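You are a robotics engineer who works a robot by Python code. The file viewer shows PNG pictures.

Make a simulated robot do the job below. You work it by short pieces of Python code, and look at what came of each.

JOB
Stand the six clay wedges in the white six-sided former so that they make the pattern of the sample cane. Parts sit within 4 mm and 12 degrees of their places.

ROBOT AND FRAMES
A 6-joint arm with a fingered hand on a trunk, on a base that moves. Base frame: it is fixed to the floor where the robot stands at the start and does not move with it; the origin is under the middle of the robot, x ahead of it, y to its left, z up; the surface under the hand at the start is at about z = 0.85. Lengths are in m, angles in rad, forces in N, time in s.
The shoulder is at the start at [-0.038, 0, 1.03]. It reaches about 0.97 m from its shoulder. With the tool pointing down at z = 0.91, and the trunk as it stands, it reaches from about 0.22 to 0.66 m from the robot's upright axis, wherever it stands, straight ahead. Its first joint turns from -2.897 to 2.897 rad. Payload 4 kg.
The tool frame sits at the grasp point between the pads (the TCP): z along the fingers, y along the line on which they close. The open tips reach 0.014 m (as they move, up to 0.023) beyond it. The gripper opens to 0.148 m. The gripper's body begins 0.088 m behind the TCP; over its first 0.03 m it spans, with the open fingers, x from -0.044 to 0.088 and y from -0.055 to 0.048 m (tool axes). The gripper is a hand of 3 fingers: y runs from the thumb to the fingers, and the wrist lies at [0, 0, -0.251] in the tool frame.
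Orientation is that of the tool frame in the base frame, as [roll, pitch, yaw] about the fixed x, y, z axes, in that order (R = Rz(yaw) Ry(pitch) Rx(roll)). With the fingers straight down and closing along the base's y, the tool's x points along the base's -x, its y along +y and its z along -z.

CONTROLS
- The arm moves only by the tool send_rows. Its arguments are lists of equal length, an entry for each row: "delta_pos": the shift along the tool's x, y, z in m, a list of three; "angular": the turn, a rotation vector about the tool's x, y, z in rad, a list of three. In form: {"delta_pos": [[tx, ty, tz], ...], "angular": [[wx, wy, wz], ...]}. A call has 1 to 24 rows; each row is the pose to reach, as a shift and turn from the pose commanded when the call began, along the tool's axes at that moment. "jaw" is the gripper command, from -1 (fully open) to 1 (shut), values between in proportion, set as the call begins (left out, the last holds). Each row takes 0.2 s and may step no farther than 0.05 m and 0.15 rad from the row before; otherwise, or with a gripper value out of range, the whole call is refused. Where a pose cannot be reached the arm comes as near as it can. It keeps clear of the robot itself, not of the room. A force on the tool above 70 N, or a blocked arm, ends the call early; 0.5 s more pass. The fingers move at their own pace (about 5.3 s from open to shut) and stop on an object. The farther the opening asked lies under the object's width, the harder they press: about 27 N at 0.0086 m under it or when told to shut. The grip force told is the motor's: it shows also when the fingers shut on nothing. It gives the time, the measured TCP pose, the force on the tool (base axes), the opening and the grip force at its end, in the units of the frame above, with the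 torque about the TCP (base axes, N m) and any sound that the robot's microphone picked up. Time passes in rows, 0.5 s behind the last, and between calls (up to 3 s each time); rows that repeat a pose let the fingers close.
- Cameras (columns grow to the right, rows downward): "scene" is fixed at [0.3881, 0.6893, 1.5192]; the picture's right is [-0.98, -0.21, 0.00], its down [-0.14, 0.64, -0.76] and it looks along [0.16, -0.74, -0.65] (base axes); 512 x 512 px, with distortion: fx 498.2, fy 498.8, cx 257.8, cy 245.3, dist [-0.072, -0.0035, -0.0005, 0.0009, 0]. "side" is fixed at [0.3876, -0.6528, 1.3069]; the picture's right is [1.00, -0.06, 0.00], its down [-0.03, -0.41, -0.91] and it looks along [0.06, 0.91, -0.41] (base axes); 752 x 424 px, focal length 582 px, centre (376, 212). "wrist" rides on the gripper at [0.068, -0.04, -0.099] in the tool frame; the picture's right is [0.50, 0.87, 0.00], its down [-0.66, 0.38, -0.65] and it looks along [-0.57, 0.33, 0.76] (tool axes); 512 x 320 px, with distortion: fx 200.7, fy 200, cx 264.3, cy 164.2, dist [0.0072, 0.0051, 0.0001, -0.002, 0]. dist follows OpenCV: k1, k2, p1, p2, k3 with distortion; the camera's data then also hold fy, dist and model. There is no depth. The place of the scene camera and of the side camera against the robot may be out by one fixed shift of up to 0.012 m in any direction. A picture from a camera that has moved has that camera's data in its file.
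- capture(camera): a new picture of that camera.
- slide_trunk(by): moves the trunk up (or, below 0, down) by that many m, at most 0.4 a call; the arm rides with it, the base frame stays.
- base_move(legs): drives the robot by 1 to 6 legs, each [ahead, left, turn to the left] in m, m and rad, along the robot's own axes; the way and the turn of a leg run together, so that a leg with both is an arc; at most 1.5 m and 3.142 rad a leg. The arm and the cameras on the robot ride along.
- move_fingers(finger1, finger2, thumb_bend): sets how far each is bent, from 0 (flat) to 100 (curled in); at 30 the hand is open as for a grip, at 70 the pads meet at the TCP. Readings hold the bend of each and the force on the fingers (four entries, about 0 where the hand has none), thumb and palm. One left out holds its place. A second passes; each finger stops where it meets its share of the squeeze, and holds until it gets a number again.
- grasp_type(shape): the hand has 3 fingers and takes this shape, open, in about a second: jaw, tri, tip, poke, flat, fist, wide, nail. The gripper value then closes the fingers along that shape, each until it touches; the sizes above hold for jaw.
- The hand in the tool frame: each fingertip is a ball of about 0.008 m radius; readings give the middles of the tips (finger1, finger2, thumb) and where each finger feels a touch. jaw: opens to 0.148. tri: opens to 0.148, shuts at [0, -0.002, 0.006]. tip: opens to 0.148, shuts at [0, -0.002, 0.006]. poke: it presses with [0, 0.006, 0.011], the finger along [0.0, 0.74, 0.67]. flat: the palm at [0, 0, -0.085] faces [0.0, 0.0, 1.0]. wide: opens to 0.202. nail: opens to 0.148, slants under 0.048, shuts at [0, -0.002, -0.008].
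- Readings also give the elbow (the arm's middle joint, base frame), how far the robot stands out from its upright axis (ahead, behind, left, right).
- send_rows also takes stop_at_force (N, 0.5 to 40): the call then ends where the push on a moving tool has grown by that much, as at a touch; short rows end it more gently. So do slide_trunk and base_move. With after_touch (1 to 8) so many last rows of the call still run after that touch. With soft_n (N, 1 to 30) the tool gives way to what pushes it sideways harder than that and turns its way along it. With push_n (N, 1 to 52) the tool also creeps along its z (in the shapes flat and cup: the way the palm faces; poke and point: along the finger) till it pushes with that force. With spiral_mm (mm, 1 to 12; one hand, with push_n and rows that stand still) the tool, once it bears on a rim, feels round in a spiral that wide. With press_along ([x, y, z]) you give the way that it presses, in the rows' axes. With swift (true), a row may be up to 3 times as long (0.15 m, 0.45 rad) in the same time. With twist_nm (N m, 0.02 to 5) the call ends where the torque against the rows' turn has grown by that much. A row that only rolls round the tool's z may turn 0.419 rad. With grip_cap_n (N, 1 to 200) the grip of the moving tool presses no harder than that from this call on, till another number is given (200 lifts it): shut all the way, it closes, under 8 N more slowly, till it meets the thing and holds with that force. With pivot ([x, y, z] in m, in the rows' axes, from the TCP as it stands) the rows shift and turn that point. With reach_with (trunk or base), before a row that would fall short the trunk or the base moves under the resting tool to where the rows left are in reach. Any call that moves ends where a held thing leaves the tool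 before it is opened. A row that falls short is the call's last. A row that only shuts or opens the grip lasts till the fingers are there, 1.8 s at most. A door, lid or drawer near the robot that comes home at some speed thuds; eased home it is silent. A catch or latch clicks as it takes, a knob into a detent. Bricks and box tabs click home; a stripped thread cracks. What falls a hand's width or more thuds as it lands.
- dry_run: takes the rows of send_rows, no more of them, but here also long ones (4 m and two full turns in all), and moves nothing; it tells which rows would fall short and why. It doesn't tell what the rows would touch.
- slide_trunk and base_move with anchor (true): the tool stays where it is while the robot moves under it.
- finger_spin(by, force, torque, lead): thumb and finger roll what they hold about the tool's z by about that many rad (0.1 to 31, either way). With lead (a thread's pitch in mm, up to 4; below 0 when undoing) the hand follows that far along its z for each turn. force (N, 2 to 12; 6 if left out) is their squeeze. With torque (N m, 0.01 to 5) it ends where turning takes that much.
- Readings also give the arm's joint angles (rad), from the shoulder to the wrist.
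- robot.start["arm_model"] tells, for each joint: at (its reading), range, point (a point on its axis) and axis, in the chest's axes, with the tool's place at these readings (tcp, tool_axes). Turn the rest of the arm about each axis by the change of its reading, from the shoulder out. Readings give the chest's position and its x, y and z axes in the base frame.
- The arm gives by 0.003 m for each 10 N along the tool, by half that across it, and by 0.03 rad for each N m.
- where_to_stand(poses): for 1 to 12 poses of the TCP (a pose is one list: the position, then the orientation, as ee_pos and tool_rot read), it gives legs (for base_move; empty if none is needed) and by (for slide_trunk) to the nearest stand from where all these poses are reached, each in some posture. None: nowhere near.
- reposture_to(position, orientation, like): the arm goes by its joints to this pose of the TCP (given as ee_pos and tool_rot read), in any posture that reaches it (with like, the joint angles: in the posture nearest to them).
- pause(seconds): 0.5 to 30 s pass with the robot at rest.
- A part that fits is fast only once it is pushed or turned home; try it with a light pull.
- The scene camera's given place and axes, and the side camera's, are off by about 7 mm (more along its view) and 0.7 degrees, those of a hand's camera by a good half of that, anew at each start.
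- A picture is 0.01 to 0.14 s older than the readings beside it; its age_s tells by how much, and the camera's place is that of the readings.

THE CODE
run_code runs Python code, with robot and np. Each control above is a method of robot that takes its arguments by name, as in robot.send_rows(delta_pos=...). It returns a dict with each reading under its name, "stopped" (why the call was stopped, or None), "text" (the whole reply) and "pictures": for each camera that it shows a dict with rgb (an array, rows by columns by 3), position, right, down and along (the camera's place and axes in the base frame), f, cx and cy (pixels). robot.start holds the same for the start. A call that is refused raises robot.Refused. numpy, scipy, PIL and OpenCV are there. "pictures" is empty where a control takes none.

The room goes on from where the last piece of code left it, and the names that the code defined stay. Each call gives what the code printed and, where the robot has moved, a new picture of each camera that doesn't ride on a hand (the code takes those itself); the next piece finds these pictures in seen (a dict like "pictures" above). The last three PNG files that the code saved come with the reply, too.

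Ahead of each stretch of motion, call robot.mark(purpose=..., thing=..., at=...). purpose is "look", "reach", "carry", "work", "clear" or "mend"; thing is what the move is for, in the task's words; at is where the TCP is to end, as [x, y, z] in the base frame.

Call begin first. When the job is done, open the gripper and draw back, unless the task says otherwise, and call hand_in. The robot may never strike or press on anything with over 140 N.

Request:
begin()

```text
The code runs in /workdir/runs/start0.
time: 0.0
ee_pos: [0.3294, 0.1048, 1.1487]
tool_rot: [-3.141, -0.001, -3.141]
contact_force: [-0.1, 0.1, 0.0]
moment: [0.0, 0.0, -0.01]
opening: 0.148
gripper_force: 0.1
shape: jaw
bend: [30.0, 30.0, 30.0]
finger forces: [0.0, 0.0, 0.0, 0.1, 0.0, 0.1]
fingertips: [[0.0703, 0.041, 0.0052], [-0.0704, 0.0404, 0.0064], [-0.0002, -0.0824, 0.0057]]
joint angles: [-0.339, -0.187, 0.0, 1.705, -0.063, 1.447, -1.229]
elbow: [0.0012, -0.009, 1.4053]
trunk travel left (down, up): [-0.181, 0.136]
robot x, y, heading: [0.0016, -0.0038, 0.0]
stands out: [0.412, 0.312, 0.333, 0.26]
chest position: [-0.0673, -0.0001, 1.0366]
chest axes: [[0.9826, 0.0, -0.1855], [0.0, 1.0, 0.0], [0.1855, 0.0, 0.9826]]
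at 0 s; pictures: scene, side
```

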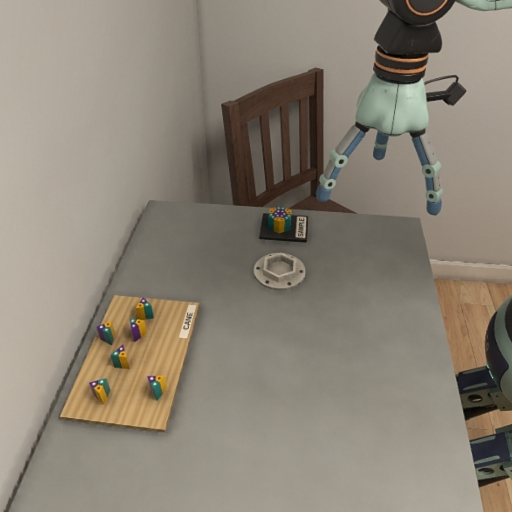

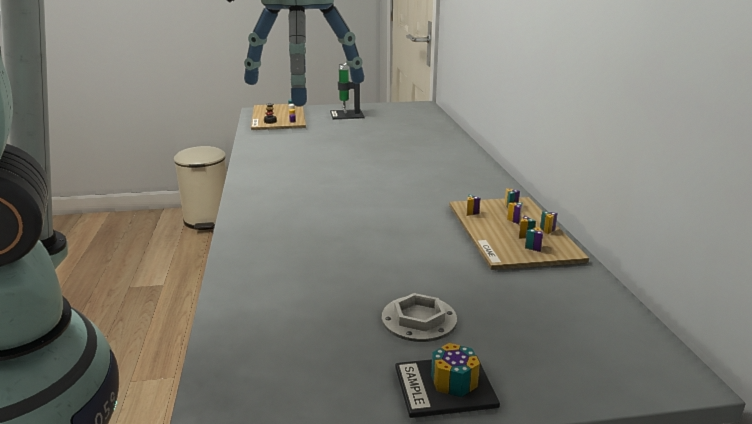

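```python
from PIL import Image
import cv2
print(robot.start.keys())
P=robot.start['pictures']
for k,v in P.items():
    print(k,{a:b for a,b in v.items() if a!='rgb'})
w=robot.capture(camera='wrist')
print(w.keys())
W0=w['pictures']['wrist']
print({a:b for a,b in W0.items() if a!='rgb'})
def crop(img,box,s,name=None):
    im=Image.fromarray(img).crop(box); im=im.resize((im.width*s,im.height*s),Image.BICUBIC)
    if name: im.save(name)
    return im
crop(W0['rgb'],(0,0,512,320),2,'w.png')
crop(P['scene']['rgb'],(70,280,200,420),7,'a.png')
crop(P['side']['rgb'],(370,280,510,420),7,'b.png')
print(robot.start['arm_model'])
```

```text
dict_keys(['stopped', 'text', 'time', 'ee_pos', 'tool_rot', 'contact_force', 'moment', 'opening', 'gripper_force', 'shape', 'bend', 'finger forces', 'fingertips', 'joint angles', 'elbow', 'trunk travel left (down, up)', 'robot x, y, heading', 'stands out', 'chest position', 'chest axes', 'pictures', 'arm_model'])
scene {'position': array([0.3881, 0.6893, 1.5192]), 'right': array([-0.9773, -0.212 ,  0.    ]), 'down': array([-0.1383,  0.6377, -0.7578]), 'along': array([ 0.1606, -0.7406, -0.6525]), 'f': 498.2, 'cx': 257.8, 'cy': 245.3, 'fy': 498.8, 'dist': array([-0.072 , -0.0035, -0.0005,  0.0009,  0.    ]), 'model': 'radial', 'age_s': 0.078}
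wrist {'position': array([0.2603, 0.0637, 1.2492]), 'right': array([-0.4992,  0.8665,  0.0012]), 'down': array([0.6559, 0.377 , 0.654 ]), 'along': array([ 0.5663,  0.3272, -0.7564]), 'f': 200.7, 'cx': 264.3, 'cy': 164.2, 'fy': 200.0, 'dist': array([ 0.0072,  0.0051,  0.0001, -0.002 ,  0.    ]), 'model': 'radial', 'age_s': 0.047}
side {'position': array([ 0.3876, -0.6528,  1.3069]), 'right': array([ 0.9981, -0.0623,  0.    ]), 'down': array([-0.0258, -0.4125, -0.9106]), 'along': array([ 0.0568,  0.9088, -0.4133]), 'f': 582.5, 'cx': 376.0, 'cy': 212.0, 'age_s': 0.057}
dict_keys(['stopped', 'text', 'taken', 'pictures'])
{'position': array([0.2603, 0.0637, 1.2492]), 'right': array([-0.4992,  0.8665,  0.0012]), 'down': array([0.6559, 0.377 , 0.654 ]), 'along': array([ 0.5663,  0.3272, -0.7564]), 'f': 200.7, 'cx': 264.3, 'cy': 164.2, 'fy': 200.0, 'dist': array([ 0.0072,  0.0051,  0.0001, -0.002 ,  0.    ]), 'model': 'radial', 'age_s': 0.047}
{'at': [-0.33894, -0.18745, 0.0, 1.70606, -0.06231, 1.44705, -1.22958], 'range': [[-2.86234, 2.86234], [-1.46608, 2.05949], [0.0, 0.0], [0.03491, 2.56563], [-2.86234, 2.86234], [-2.00713, 2.00713], [-3.00197, 3.00197]], 'point': [[0.03, 0.0, -0.1675], [0.03, 0.0, 0.0], [0.0103, -0.007, 0.1104], [-0.0006, -0.0108, 0.3749], [0.1017, 0.0253, 0.4187], [0.323, 0.1033, 0.431], [0.336, 0.1033, 0.3622]], 'axis': [[0.0, 0.0, -1.0], [-0.3325, 0.9431, 0.0], [0.0, 0.0, 0.0], [-0.3325, 0.9431, 0.0], [0.9418, 0.3321, 0.0523], [-0.3288, 0.9424, -0.0622], [0.1856, -0.0001, -0.9826]], 'slides': [False, False, False, False, False, False, False], 'tcp': [0.3695, 0.1033, 0.1846], 'tool_axes': [[-0.9826, 0.0, -0.1856], [0.0, 1.0, -0.0001], [0.1856, -0.0001, -0.9826]]}
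at 0 s; pictures: w.png, a.png, b.png
```

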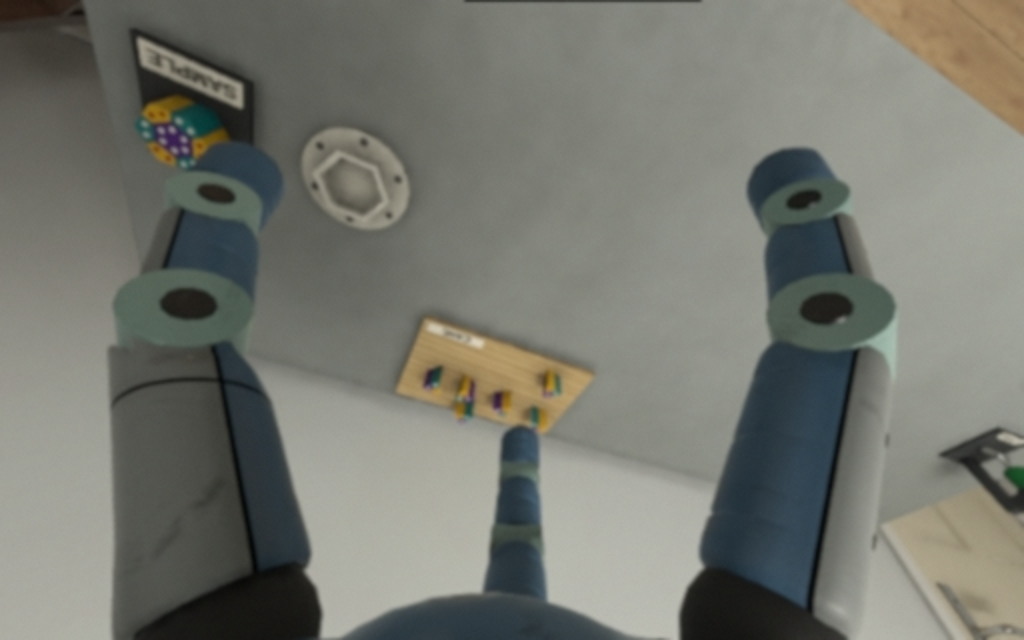

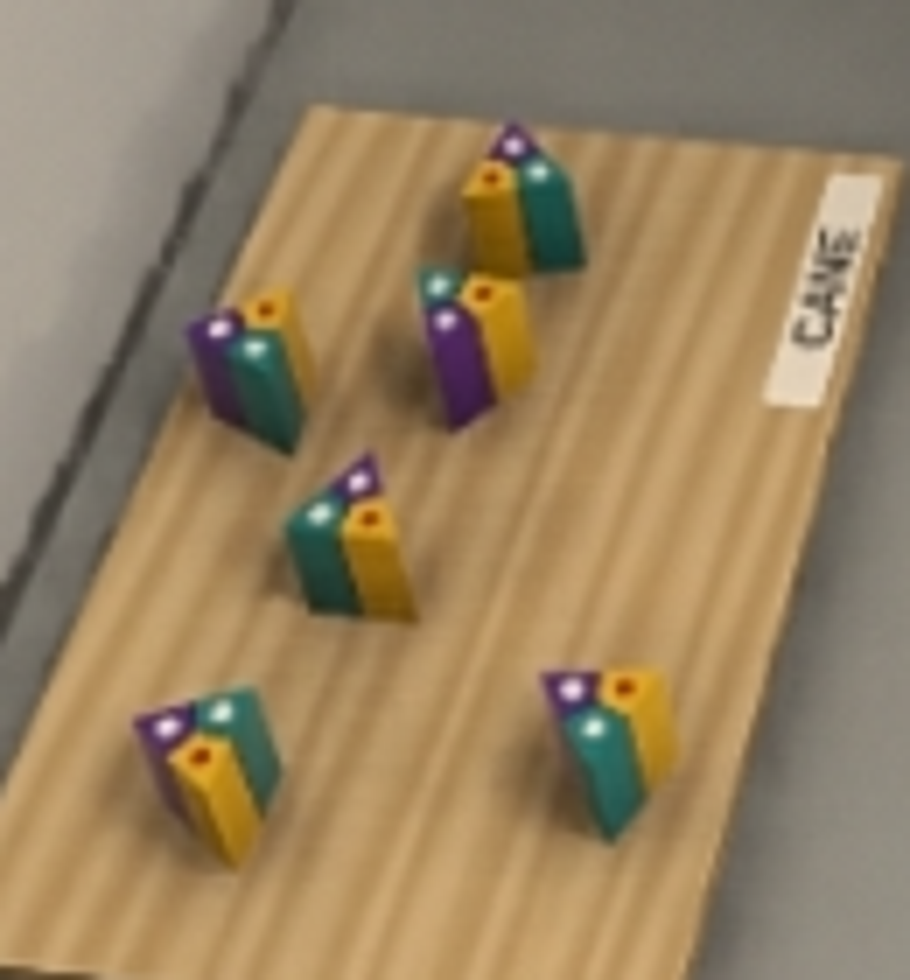

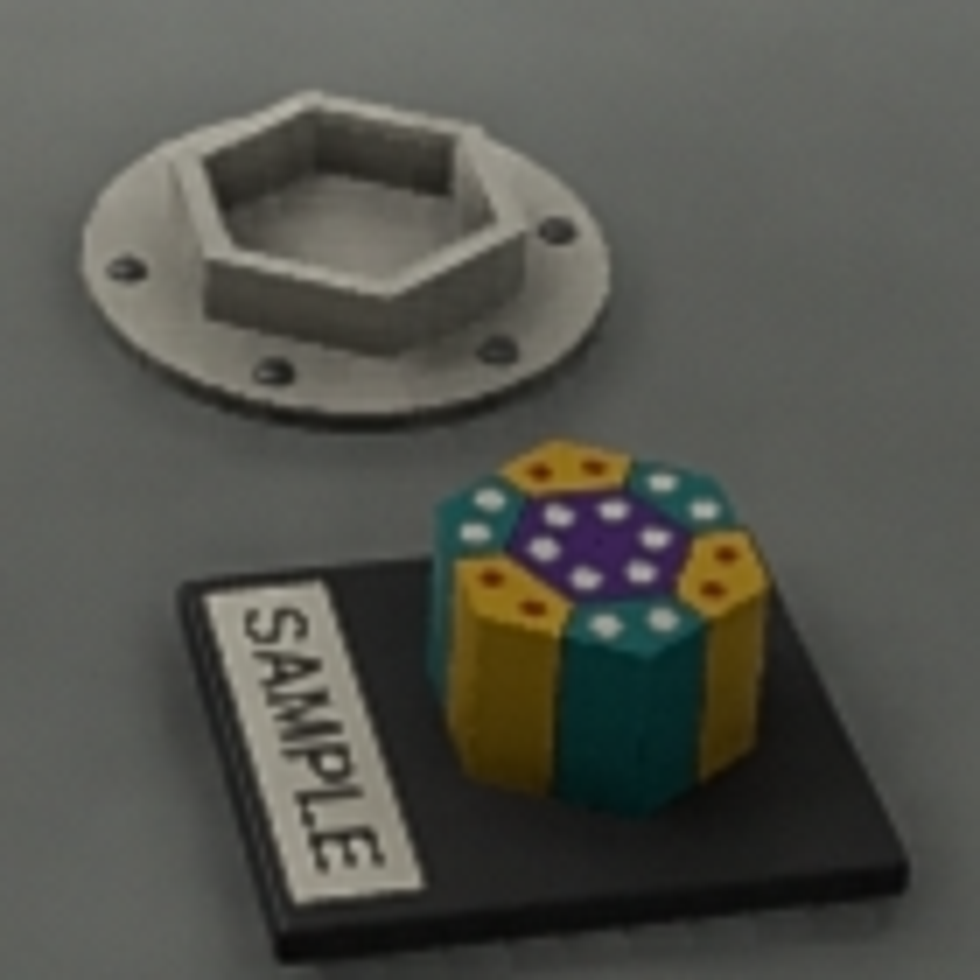

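```python
from scipy.spatial.transform import Rotation as Rot
from scipy.optimize import least_squares
def camK(c):
    return np.array([[c['f'],0,c['cx']],[0,c.get('fy',c['f']),c['cy']],[0,0,1.]]), np.array(c.get('dist',np.zeros(5)),float)
def camR(c):
    M=np.array([c['right'],c['down'],c['along']],float); u,s,vt=np.linalg.svd(M); return u@vt
def proj(c,X):
    X=np.atleast_2d(np.array(X,float)); K,d=camK(c); Y=(X-c['position'])@camR(c).T
    x=Y[:,0]/Y[:,2]; y=Y[:,1]/Y[:,2]; r2=x*x+y*y; k=1+d[0]*r2+d[1]*r2**2+d[4]*r2**3
    xd=x*k+2*d[2]*x*y+d[3]*(r2+2*x*x); yd=y*k+d[2]*(r2+2*y*y)+2*d[3]*x*y
    return np.c_[K[0,0]*xd+K[0,2],K[1,1]*yd+K[1,2]]
def ray(c,uv):
    K,d=camK(c); p=cv2.undistortPoints(np.array(uv,float).reshape(-1,1,2),K,d).reshape(-1,2)
    r=np.c_[p,np.ones(len(p))]@camR(c); return r/np.linalg.norm(r,axis=1)[:,None]
def onz(c,uv,z):
    r=ray(c,uv); return c['position']+r*((z-c['position'][2])/r[:,2])[:,None]
def tri(obs):
    A=np.zeros((3,3));b=np.zeros(3)
    for c,uv in obs:
        r=ray(c,uv)[0]; M=np.eye(3)-np.outer(r,r); A+=M; b+=M@c['position']
    X=np.linalg.solve(A,b); return X,[np.round(proj(c,X)[0]-uv,1) for c,uv in obs]
crop(P['side']['rgb'],(445,175,595,275),7,'a.png')
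crop(P['scene']['rgb'],(240,195,325,295),10,'b.png')
crop(P['side']['rgb'],(220,0,390,120),6,'c.png')
```

```text
at 0 s; pictures: a.png, b.png, c.png
```

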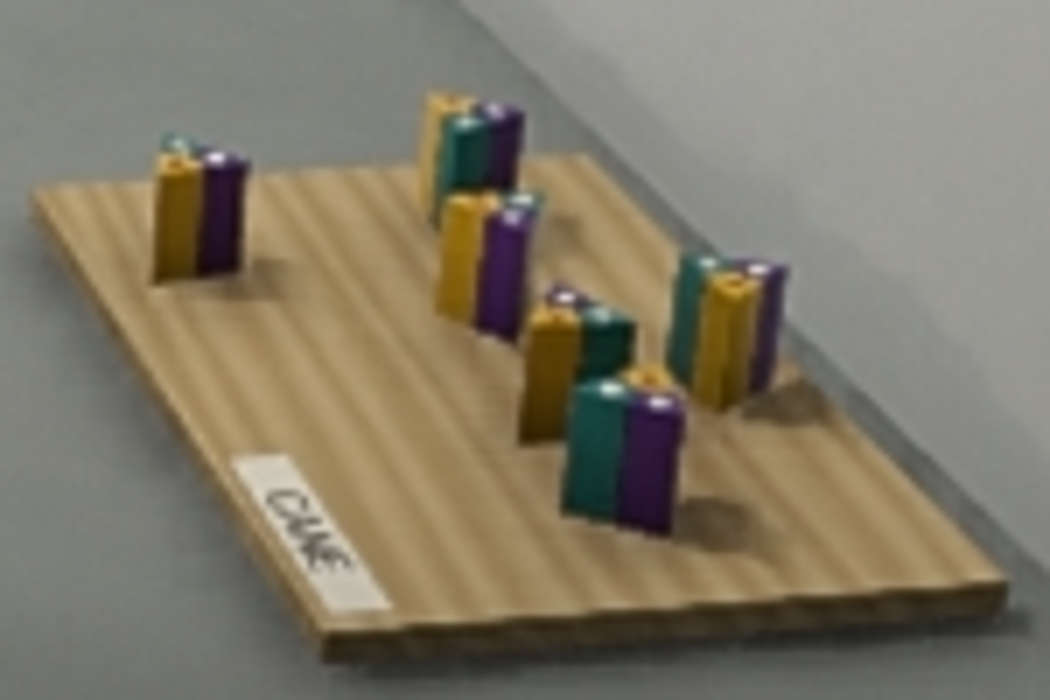

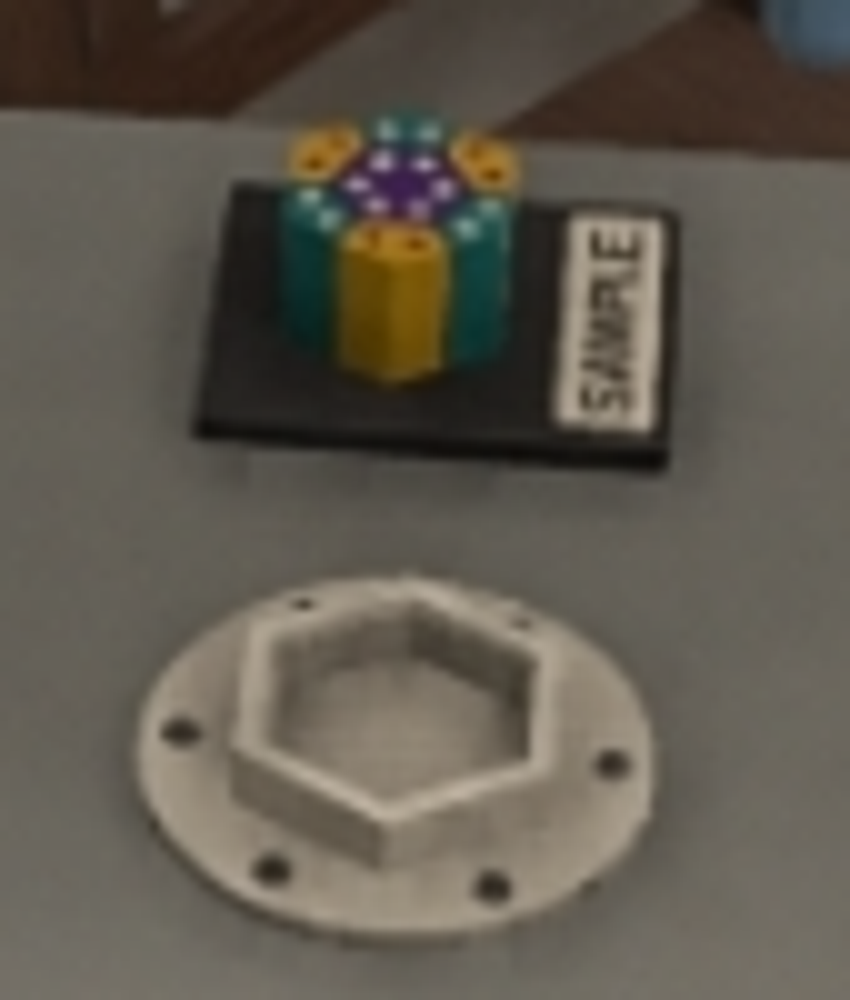

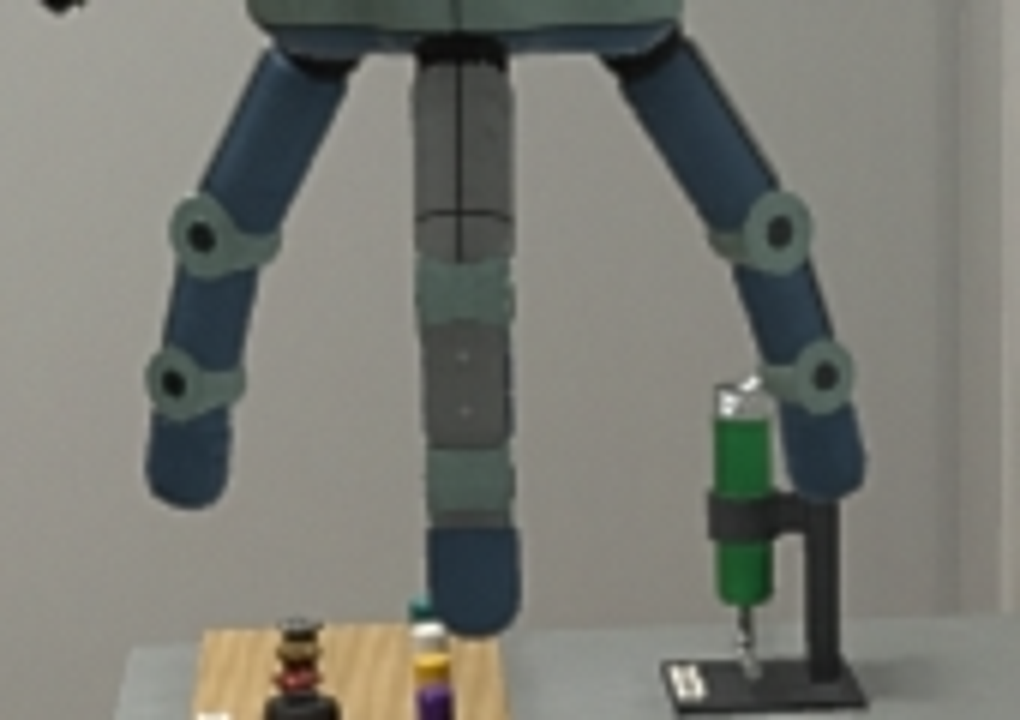

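```python
S,D=P['scene'],P['side']
def px(o,s,u,v): return np.array([o[0]+u/s-0.5,o[1]+v/s-0.5])
sa=lambda u,v:px((70,280),7,u,v); da=lambda u,v:px((445,175),7,u,v)
sb=lambda u,v:px((240,195),10,u,v); db=lambda u,v:px((370,280),7,u,v)
pairs={
'A_P':(sa(514,146),da(659,402)),'A_Y':(sa(491,177),da(650,378)),'A_T':(sa(539,172),da(611,388)),
'B_P':(sa(446,320),da(565,297)),'B_Y':(sa(484,293),da(558,315)),'B_T':(sa(438,286),da(601,315)),
'C_P':(sa(218,328),da(759,269)),'C_Y':(sa(265,310),da(732,282)),'C_T':(sa(255,348),da(709,263)),
'D_P':(sa(359,482),da(512,216)),'D_Y':(sa(371,518),da(477,201)),'D_T':(sa(320,513),da(522,200)),
'E_P':(sa(167,727),da(496,110)),'E_Y':(sa(201,756),da(452,102)),'E_T':(sa(221,711),da(466,122)),
'F_P':(sa(572,689),da(216,159)),'F_Y':(sa(625,687),da(178,163)),'F_T':(sa(593,727),da(180,144)),
'b1':(sa(311,104),da(1006,582)),'b2':(sa(900,160),da(324,631)),
'h0':(sb(388,820),db(313,92)),'h1':(sb(553,769),db(176,153)),'h2':(sb(556,646),db(208,262)),'h3':(sb(410,578),db(390,295)),'h4':(sb(252,622),db(526,226)),'h5':(sb(232,744),db(474,126)),
's1':(sb(181,731),db(556,230)),'s2':(sb(612,765),db(126,269)),'s3':(sb(304,603),db(497,351)),'s4':(sb(522,623),db(274,372)),
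'sc':(sb(400,185),db(600,544)),
}
X={}
for k,(a,b) in pairs.items():
    X[k],e=tri([(S,a),(D,b)]); print(k,X[k].round(4),e)
for n in 'ABCDEF':
    p=np.array([X[n+'_'+c] for c in 'PYT']); c=p.mean(0)
    q=np.array([onz(S,pairs[n+'_'+k][0],c[2])[0] for k in 'PYT']); q-=q.mean(0)
    print(n,c.round(4),np.degrees(np.arctan2(q[:,1],q[:,0])).round(0),np.linalg.norm(q,axis=1).round(4))
H=np.array([X['h%d'%i] for i in range(6)]); c=H.mean(0); print(c,np.linalg.norm(H-c,axis=1),np.degrees(np.arctan2(*(H-c)[:,1::-1].T)))
```

```text
A_P [0.7011 0.1638 0.8942] [array([1.1, 0.7]), array([ 1.3, -0.6])]
A_Y [0.7024 0.1751 0.8948] [array([1.1, 0.7]), array([ 1.3, -0.6])]
A_T [0.6919 0.1708 0.8946] [array([1.1, 0.7]), array([ 1.2, -0.6])]
B_P [0.6956 0.2195 0.8949] [array([1.1, 0.7]), array([ 1.1, -0.5])]
B_Y [0.6906 0.2095 0.8947] [array([0.9, 0.5]), array([ 0.9, -0.4])]
B_T [0.7016 0.2099 0.8945] [array([1.1, 0.7]), array([ 1.2, -0.6])]
C_P [0.7476 0.2332 0.8945] [array([0.8, 0.6]), array([ 0.9, -0.5])]
C_Y [0.7387 0.2259 0.8947] [array([1. , 0.7]), array([ 1. , -0.5])]
C_T [0.7364 0.2369 0.8947] [array([0.9, 0.6]), array([ 0.9, -0.5])]
D_P [0.6964 0.2676 0.895 ] [array([1.1, 0.6]), array([ 1. , -0.5])]
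D_Y [0.6898 0.2764 0.8954] [array([1. , 0.6]), array([ 0.9, -0.4])]
D_T [0.7017 0.2774 0.8949] [array([1. , 0.6]), array([ 0.9, -0.4])]
E_P [0.711 0.336 0.895] [array([0.6, 0.4]), array([ 0.5, -0.3])]
E_Y [0.7005 0.3412 0.8955] [array([0.7, 0.4]), array([ 0.6, -0.3])]
E_T [0.7014 0.3296 0.8946] [array([0.8, 0.5]), array([ 0.7, -0.3])]
F_P [0.6301 0.308  0.895 ] [array([1.2, 0.6]), array([ 1. , -0.4])]
F_Y [0.6194 0.3052 0.8953] [array([1.1, 0.5]), array([ 0.9, -0.3])]
F_T [0.6222 0.3163 0.8959] [array([1.1, 0.5]), array([ 0.9, -0.3])]
b1 [0.7752 0.1341 0.8614] [array([1.1, 0.8]), array([ 1.4, -0.7])]
b2 [0.6171 0.1203 0.8623] [array([1.9, 0.9]), array([ 2.3, -0.8])]
h0 [0.4876 0.0332 0.871 ] [array([2. , 0.6]), array([ 2.8, -0.5])]
h1 [0.4591 0.013  0.871 ] [array([2.4, 0.6]), array([ 3.4, -0.5])]
h2 [ 0.4629 -0.022   0.8699] [array([2.9, 0.7]), array([ 4.3, -0.6])]
h3 [ 0.4946 -0.0348  0.8703] [array([2.5, 0.8]), array([ 3.9, -0.7])]
h4 [ 0.5226 -0.0149  0.8708] [array([2.3, 0.8]), array([ 3.5, -0.8])]
h5 [0.5188 0.0198 0.871 ] [array([2.6, 0.9]), array([ 3.7, -0.8])]
s1 [0.5325 0.0038 0.8569] [array([2.3, 0.9]), array([ 3.5, -0.8])]
s2 [ 0.4489 -0.0051  0.8571] [array([2.8, 0.7]), array([ 4.1, -0.5])]
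s3 [ 0.5153 -0.0362  0.8582] [array([2.7, 0.9]), array([ 4.4, -0.9])]
s4 [ 0.4728 -0.0404  0.858 ] [array([2.5, 0.7]), array([ 3.9, -0.6])]
sc [ 0.5145 -0.1328  0.8906] [array([2.6, 0.9]), array([ 5. , -1.1])]
A [0.6985 0.1699 0.8945] [-67.  50. 172.] [0.0064 0.0065 0.0067]
B [0.696  0.213  0.8947] [  91. -149.  -27.] [0.0063 0.0066 0.0065]
C [0.7409 0.232  0.8946] [  11. -107.  133.] [0.0067 0.0065 0.0067]
D [0.696  0.2738 0.8951] [-85. 158.  34.] [0.0062 0.0066 0.0067]
E [0.7043 0.3356 0.895 ] [   4.  124. -117.] [0.0066 0.0065 0.0065]
F [0.6239 0.3098 0.8954] [ -15. -135.  104.] [0.0064 0.0065 0.0064]
[ 0.49094213 -0.0009627   0.87068074] [0.03431746 0.03477986 0.0350322  0.03405017 0.03463896 0.03475368] [  95.65716939  156.35277925 -143.08141633  -83.84724712  -23.74280948
   36.63797386]
at 0 s; pictures: none, as the robot has not moved
```

```python
for nm,c,pts in [('scene',S,[(150,201),(420,217),(480,500),(10,500),(100,297)]),('side',D,[(436,101),(744,403),(241,108),(172,420),(600,264)])]:
    print(nm,onz(c,pts,0.852).round(3))
print('board',onz(S,[(60,416),(165,429),(114,295),(199,302)],0.862).round(3))
r=robot.where_to_stand(poses=[[0.741,0.232,0.90,np.pi,0,np.pi],[0.704,0.336,0.90,np.pi,0,np.pi],[0.741,0.232,0.97,np.pi,0,np.pi],[0.704,0.336,0.97,np.pi,0,np.pi],[0.49,0,0.88,np.pi,0,np.pi],[0.49,0,0.97,np.pi,0,np.pi]])
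print(r)
crop(S['rgb'],(0,0,512,512),2,'a.png');crop(D['rgb'],(0,0,752,424),2,'b.png');crop(S['rgb'],(300,20,480,230),5,'c.png')
```

```text
scene [[ 0.828 -0.168  0.852]
 [ 0.222 -0.238  0.852]
 [ 0.157  0.372  0.852]
 [ 0.764  0.506  0.852]
 [ 0.806  0.137  0.852]]
side [[ 0.7    1.208  0.852]
 [ 0.821 -0.184  0.852]
 [ 0.079  1.156  0.852]
 [ 0.202 -0.17   0.852]
 [ 0.791  0.127  0.852]]
board [[0.753 0.381 0.862]
 [0.594 0.364 0.862]
 [0.777 0.135 0.862]
 [0.62  0.118 0.862]]
{'stopped': None, 'text': 'legs: None\nby: None', 'legs': None, 'by': None, 'pictures': {}}
at 0 s; pictures: scene, side, a.png, b.png, c.png
```

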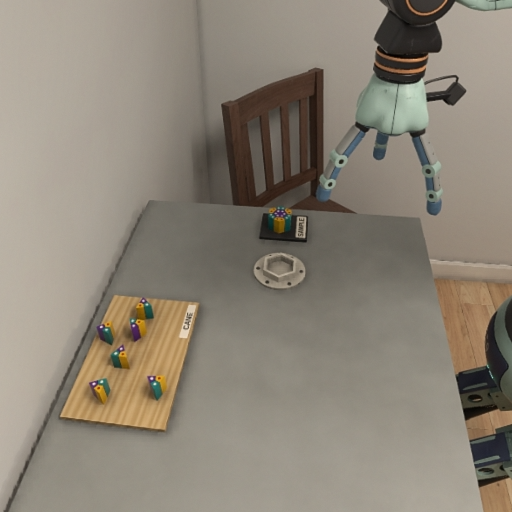

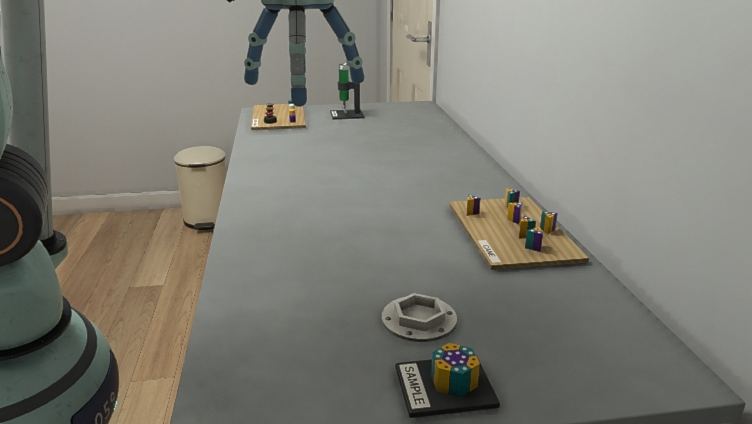

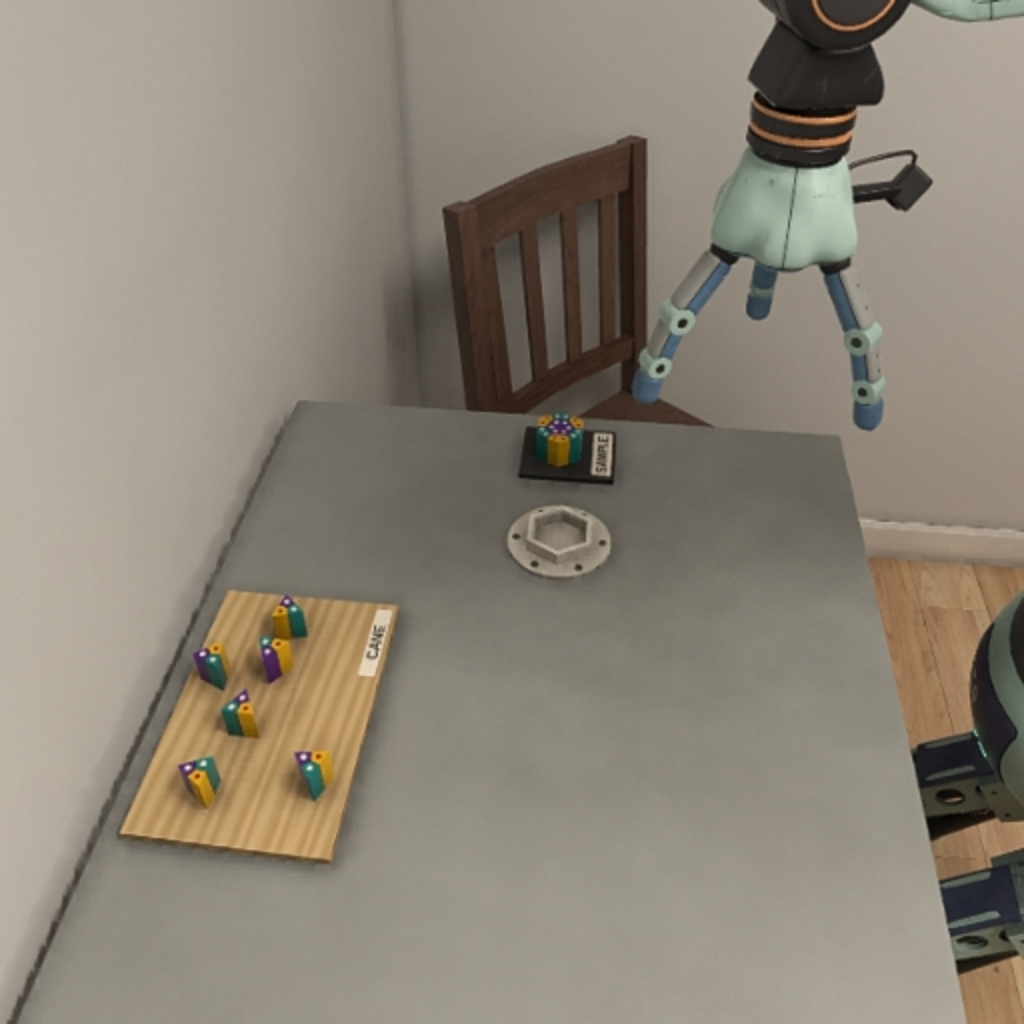

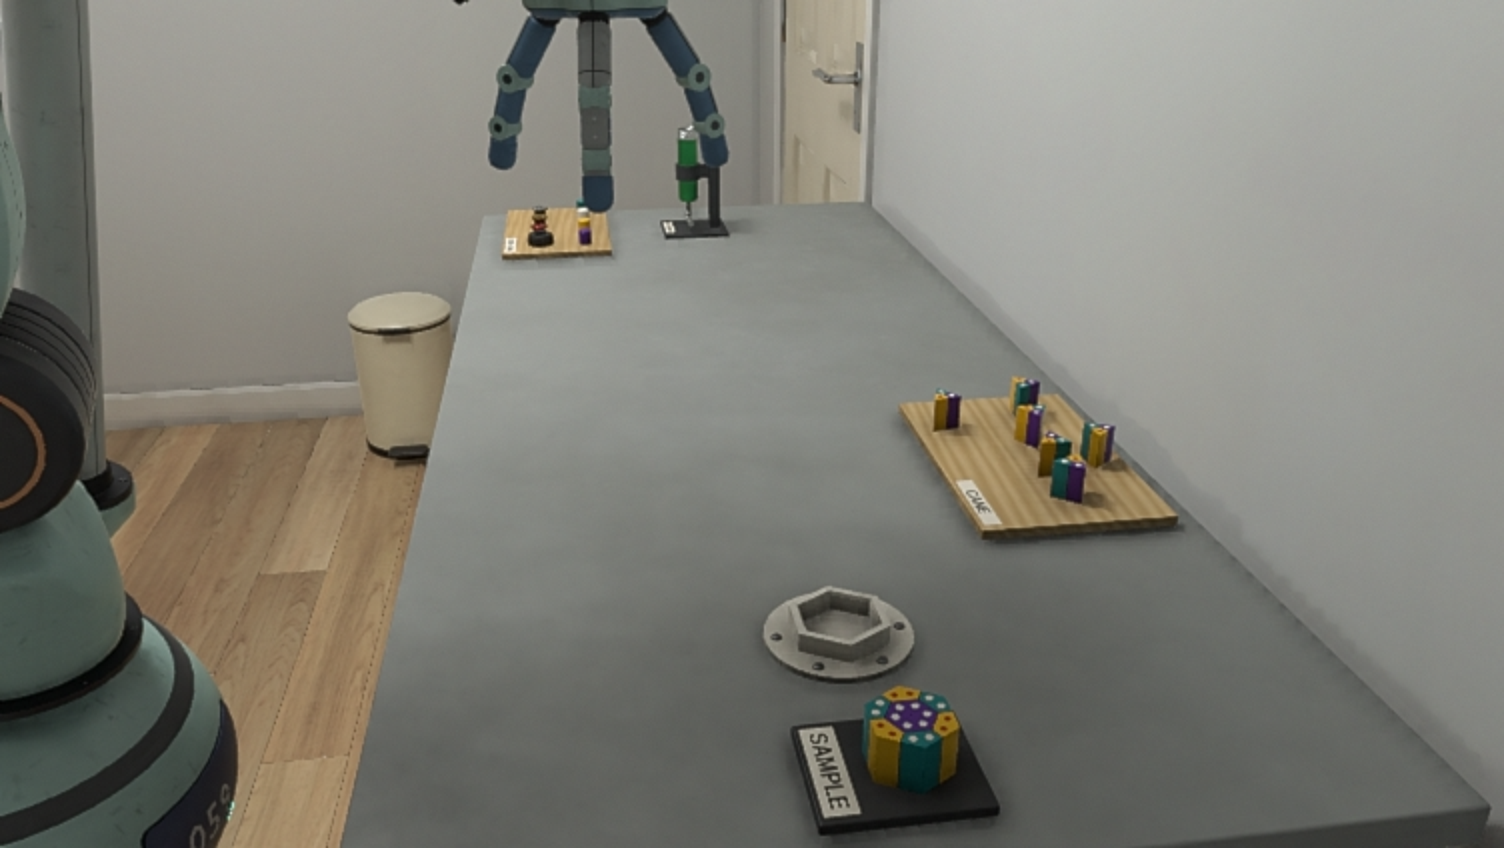

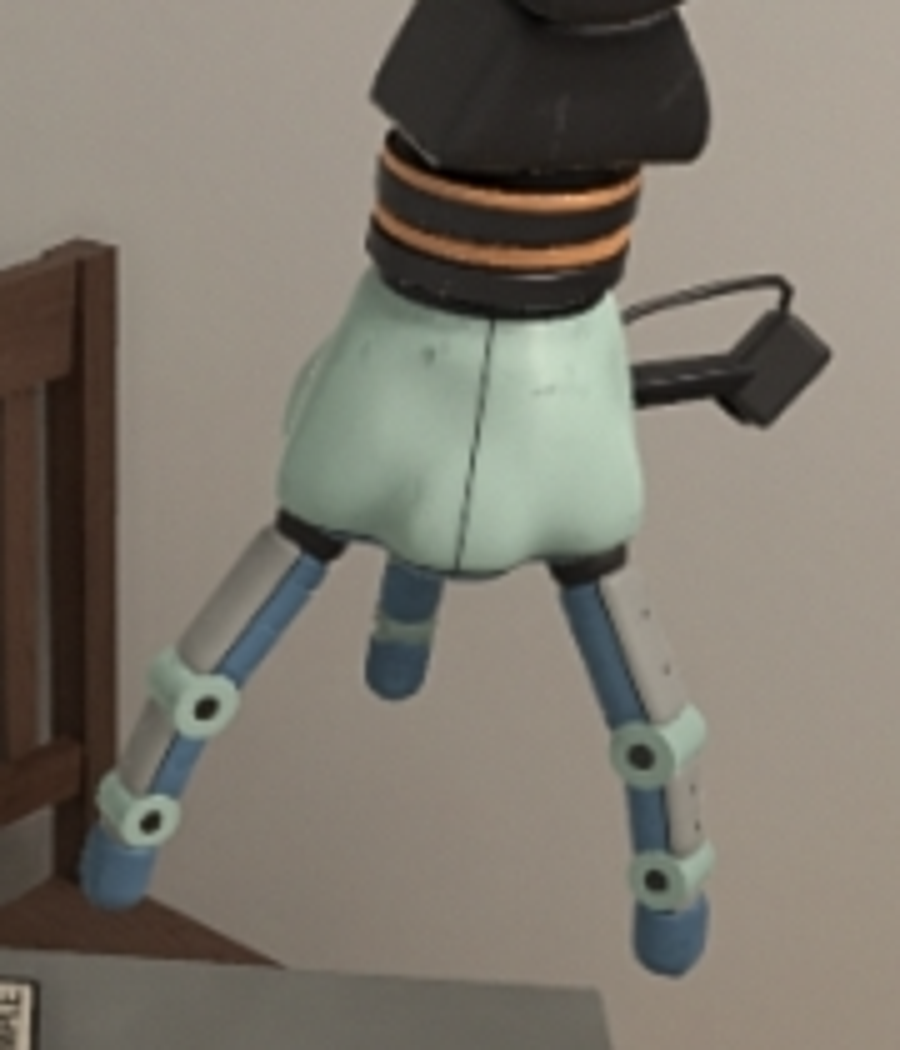

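```python
pts={'A':[0.6985,0.17],'C':[0.741,0.232],'E':[0.704,0.336],'F':[0.624,0.31],'H':[0.49,0]}
for k,p in pts.items():
    for z in (0.9,0.96):
        r=robot.where_to_stand(poses=[[*p,z,np.pi,0,np.pi]]); print(k,z,r['legs'],r['by'])
st=robot.start
def Rof(r): return Rot.from_euler('xyz',r['tool_rot']).as_matrix()
R0=Rof(st); p0=np.array(st['ee_pos'])
for k,p in pts.items():
    r=robot.dry_run(delta_pos=[list(R0.T@(np.array([*p,0.9])-p0))],angular=[[0,0,0]]); print(k,r['text'])
```

```text
A 0.9 [[0.075, 0.075, 0.0]] 0.0
A 0.96 [[0.075, 0.15, 0.0]] 0.0
C 0.9 None None
C 0.96 None None
E 0.9 [[0.075, 0.225, 0.0]] 0.0
E 0.96 None None
F 0.9 [[0.075, 0.225, 0.0]] 0.0
F 0.96 [[0.075, 0.225, 0.0]] 0.0
H 0.9 [] 0.0
H 0.96 [] 0.0
A would fall short: row 1 (row 1: the arm is stretched; short by 0.058 m and 0.0 rad; no clear posture reaches the last pose from here; it does with the base 0.1 m ahead and 0.0 to the left; it does with the tool turned by [0.367, -0.367, 0.0] rad about the base axes; with reach_with the robot looks for a place from which the rows are in reach)
fingertips at the last pose, as now bent (base frame): [[0.628, 0.209, 0.895], [0.77, 0.209, 0.895], [0.699, 0.086, 0.895]]
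C would fall short: row 1 (row 1: the arm is stretched; short by 0.13 m and 0.0 rad; no clear posture reaches the last pose from here; it does with the base 0.2 m ahead and 0.0 to the left; with reach_with the robot looks for a place from which the rows are in reach)
fingertips at the last pose, as now bent (base frame): [[0.671, 0.271, 0.895], [0.813, 0.271, 0.895], [0.742, 0.148, 0.895]]
E would fall short: row 1 (row 1: the arm is stretched; short by 0.134 m and 0.0 rad; no clear posture reaches the last pose from here; it does with the base 0.2 m ahead and 0.0 to the left; with reach_with the robot looks for a place from which the rows are in reach)
fingertips at the last pose, as now bent (base frame): [[0.634, 0.375, 0.895], [0.776, 0.375, 0.895], [0.705, 0.252, 0.895]]
F would fall short: row 1 (row 1: the arm is stretched; short by 0.025 m and 0.0 rad; the last pose is in reach with the trunk moved by 0.1 m; with reach_with the robot looks for a place from which the rows are in reach)
fingertips at the last pose, as now bent (base frame): [[0.554, 0.349, 0.894], [0.696, 0.349, 0.894], [0.625, 0.226, 0.895]]
H every row is in reach
fingertips at the last pose, as now bent (base frame): [[0.42, 0.04, 0.894], [0.562, 0.04, 0.894], [0.491, -0.083, 0.894]]
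at 0 s; pictures: scene, side
```

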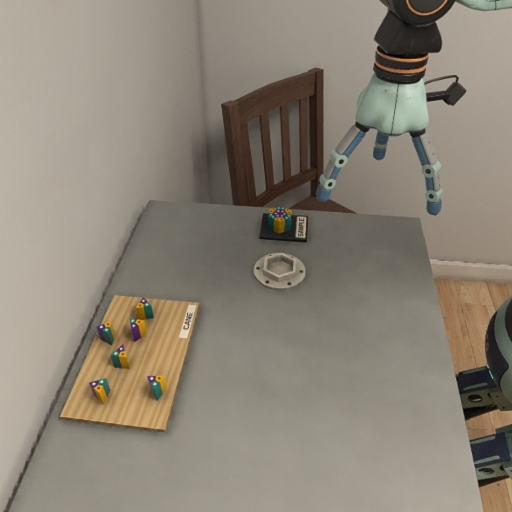

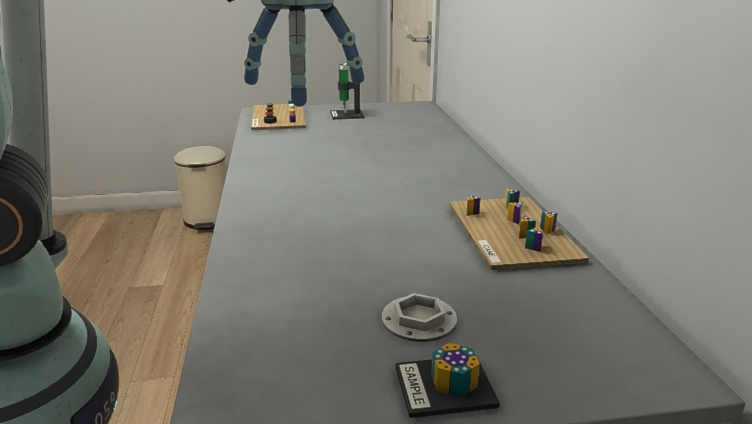

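```python
def ony(c,uv,y):
    r=ray(c,uv); return c['position']+r*((y-c['position'][1])/r[:,1])[:,None]
print(ony(D,[(119,380),(112,350),(95,322),(70,303),(58,270),(44,210),(12,130),(110,420)],0.0).round(3))
print(ony(S,[(486,345),(495,310),(490,375),(510,298)],0.0).round(3))
for d in (0.66,0.67,0.68,0.69,0.70,0.71,0.72,0.74):
  for z in (0.90,0.95):
    r=robot.dry_run(delta_pos=[list(R0.T@(np.array([d,0,z])-p0))],angular=[[0,0,0]]); print(d,z,r['text'].split('\n')[0][:260])
for p in [(0.72,0.232),(0.73,0.232),(0.74,0),(0.76,0),(0.78,0),(0.75,-0.1),(0.78,-0.1),(0.9,-0.5)]:
    r=robot.where_to_stand(poses=[[*p,0.9,np.pi,0,np.pi]]); print(p,r['legs'],r['by'])
crop(S['rgb'],(400,270,512,512),4,'a.png')
```

```text
[[0.075 0.    0.767]
 [0.075 0.    0.818]
 [0.062 0.    0.863]
 [0.037 0.    0.893]
 [0.032 0.    0.942]
 [0.034 0.    1.024]
 [0.022 0.    1.122]
 [0.05  0.    0.697]]
[[0.074 0.    0.735]
 [0.087 0.    0.836]
 [0.038 0.    0.643]
 [0.072 0.    0.871]]
0.66 0.9 every row is in reach
0.66 0.95 every row is in reach
0.67 0.9 every row is in reach
0.67 0.95 would fall short: row 1 (row 1: the arm is stretched; short by 0.006 m and 0.0 rad; the last pose is in reach with the trunk moved by 0.05 m; with reach_with the robot looks for a place from which the rows are in reach)
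0.68 0.9 would fall short: row 1 (row 1: the arm is stretched; short by 0.006 m and 0.0 rad; the last pose is in reach with the trunk moved by 0.05 m; with reach_with the robot looks for a place from which the rows are in reach)
0.68 0.95 would fall short: row 1 (row 1: the arm is stretched; short by 0.02 m and 0.0 rad; the last pose is in reach with the trunk moved by 0.05 m; with reach_with the robot looks for a place from which the rows are in reach)
0.69 0.9 would fall short: row 1 (row 1: the arm is stretched; short by 0.021 m and 0.0 rad; the last pose is in reach with the trunk moved by 0.1 m; with reach_with the robot looks for a place from which the rows are in reach)
0.69 0.95 would fall short: row 1 (row 1: the arm is stretched; short by 0.034 m and 0.0 rad; the last pose is in reach with the trunk moved by 0.1 m; with reach_with the robot looks for a place from which the rows are in reach)
0.7 0.9 would fall short: row 1 (row 1: the arm is stretched; short by 0.034 m and 0.0 rad; the last pose is in reach with the trunk moved by 0.1 m; with reach_with the robot looks for a place from which the rows are in reach)
0.7 0.95 would fall short: row 1 (row 1: the arm is stretched; short by 0.047 m and 0.0 rad; no clear posture reaches the last pose from here; it does with the base 0.1 m ahead and 0.0 to the left; it does with the tool turned by [0.367, -0.367, 0.0] rad about the base
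0.71 0.9 would fall short: row 1 (row 1: the arm is stretched; short by 0.049 m and 0.0 rad; no clear posture reaches the last pose from here; it does with the base 0.1 m ahead and 0.0 to the left; it does with the tool turned by [0.367, -0.367, 0.0] rad about the base
0.71 0.95 would fall short: row 1 (row 1: the arm is stretched; short by 0.06 m and 0.0 rad; no clear posture reaches the last pose from here; it does with the base 0.1 m ahead and 0.0 to the left; it does with the tool turned by [0.0, -0.524, 0.0] rad about the base ax
0.72 0.9 would fall short: row 1 (row 1: the arm is stretched; short by 0.061 m and 0.0 rad; no clear posture reaches the last pose from here; it does with the base 0.1 m ahead and 0.0 to the left; it does with the tool turned by [0.0, -0.524, 0.0] rad about the base a
0.72 0.95 would fall short: row 1 (row 1: the arm is stretched; short by 0.073 m and 0.0 rad; no clear posture reaches the last pose from here; it does with the base 0.2 m ahead and 0.0 to the left; it does with the tool turned by [0.0, -0.524, 0.0] rad about the base a
0.74 0.9 would fall short: row 1 (row 1: the arm is stretched; short by 0.087 m and 0.0 rad; no clear posture reaches the last pose from here; it does with the base 0.2 m ahead and 0.0 to the left; it does with the tool turned by [0.0, -0.524, 0.0] rad about the base a
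0.74 0.95 would fall short: row 1 (row 1: the arm is stretched; short by 0.099 m and 0.0 rad; no clear posture reaches the last pose from here; it does with the base 0.2 m ahead and 0.0 to the left; it does with the tool turned by [0.0, -0.524, 0.0] rad about the base a
(0.72, 0.232) None None
(0.73, 0.232) None None
(0.74, 0) None None
(0.76, 0) None None
(0.78, 0) None None
(0.75, -0.1) None None
(0.78, -0.1) None None
(0.9, -0.5) None None
at 0 s; pictures: scene, side, a.png
```

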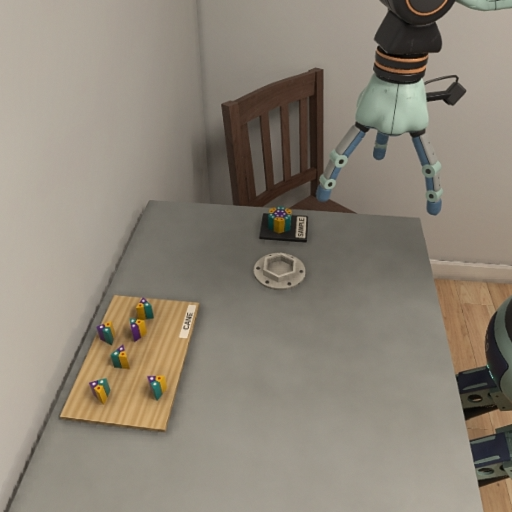

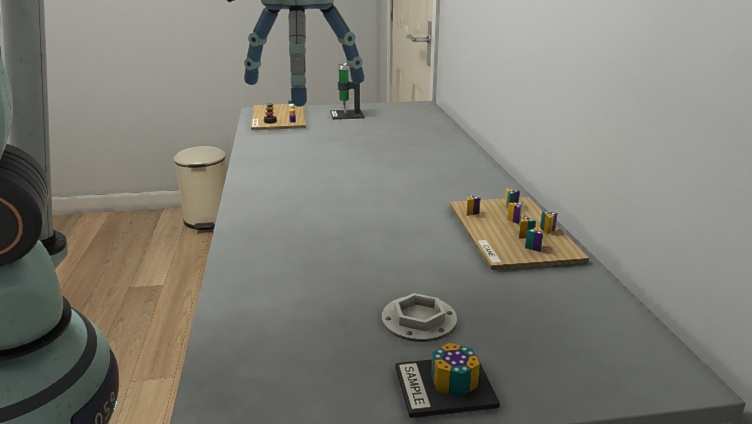

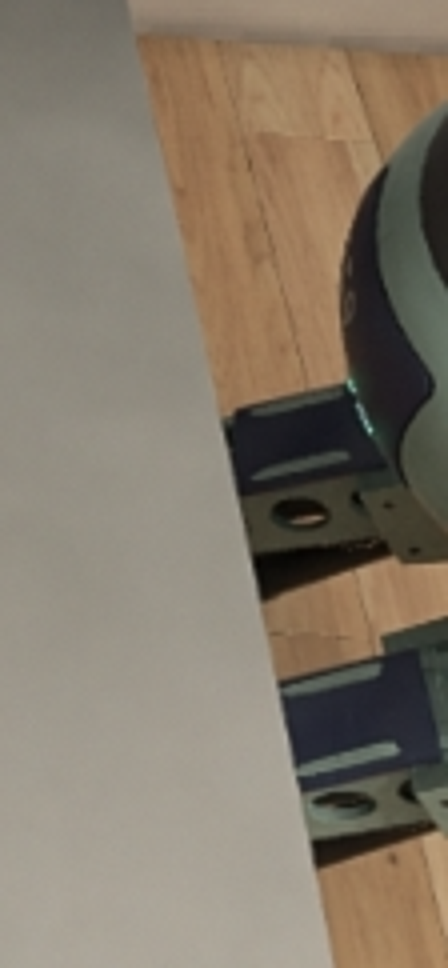

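```python
def enh(img,box,s,name,lo=None,hi=None):
    im=np.array(crop(img,box,s)).astype(float)
    lo=np.percentile(im,1) if lo is None else lo; hi=np.percentile(im,99.5) if hi is None else hi
    Image.fromarray(np.clip((im-lo)/(hi-lo)*255,0,255).astype(np.uint8)).save(name)
enh(S['rgb'],(120,0,512,300),3,'a.png',60,190)
enh(D['rgb'],(580,250,752,424),6,'b.png')
enh(D['rgb'],(378,285,462,345),13,'c.png')
```

```text
at 0 s; pictures: a.png, b.png, c.png
```

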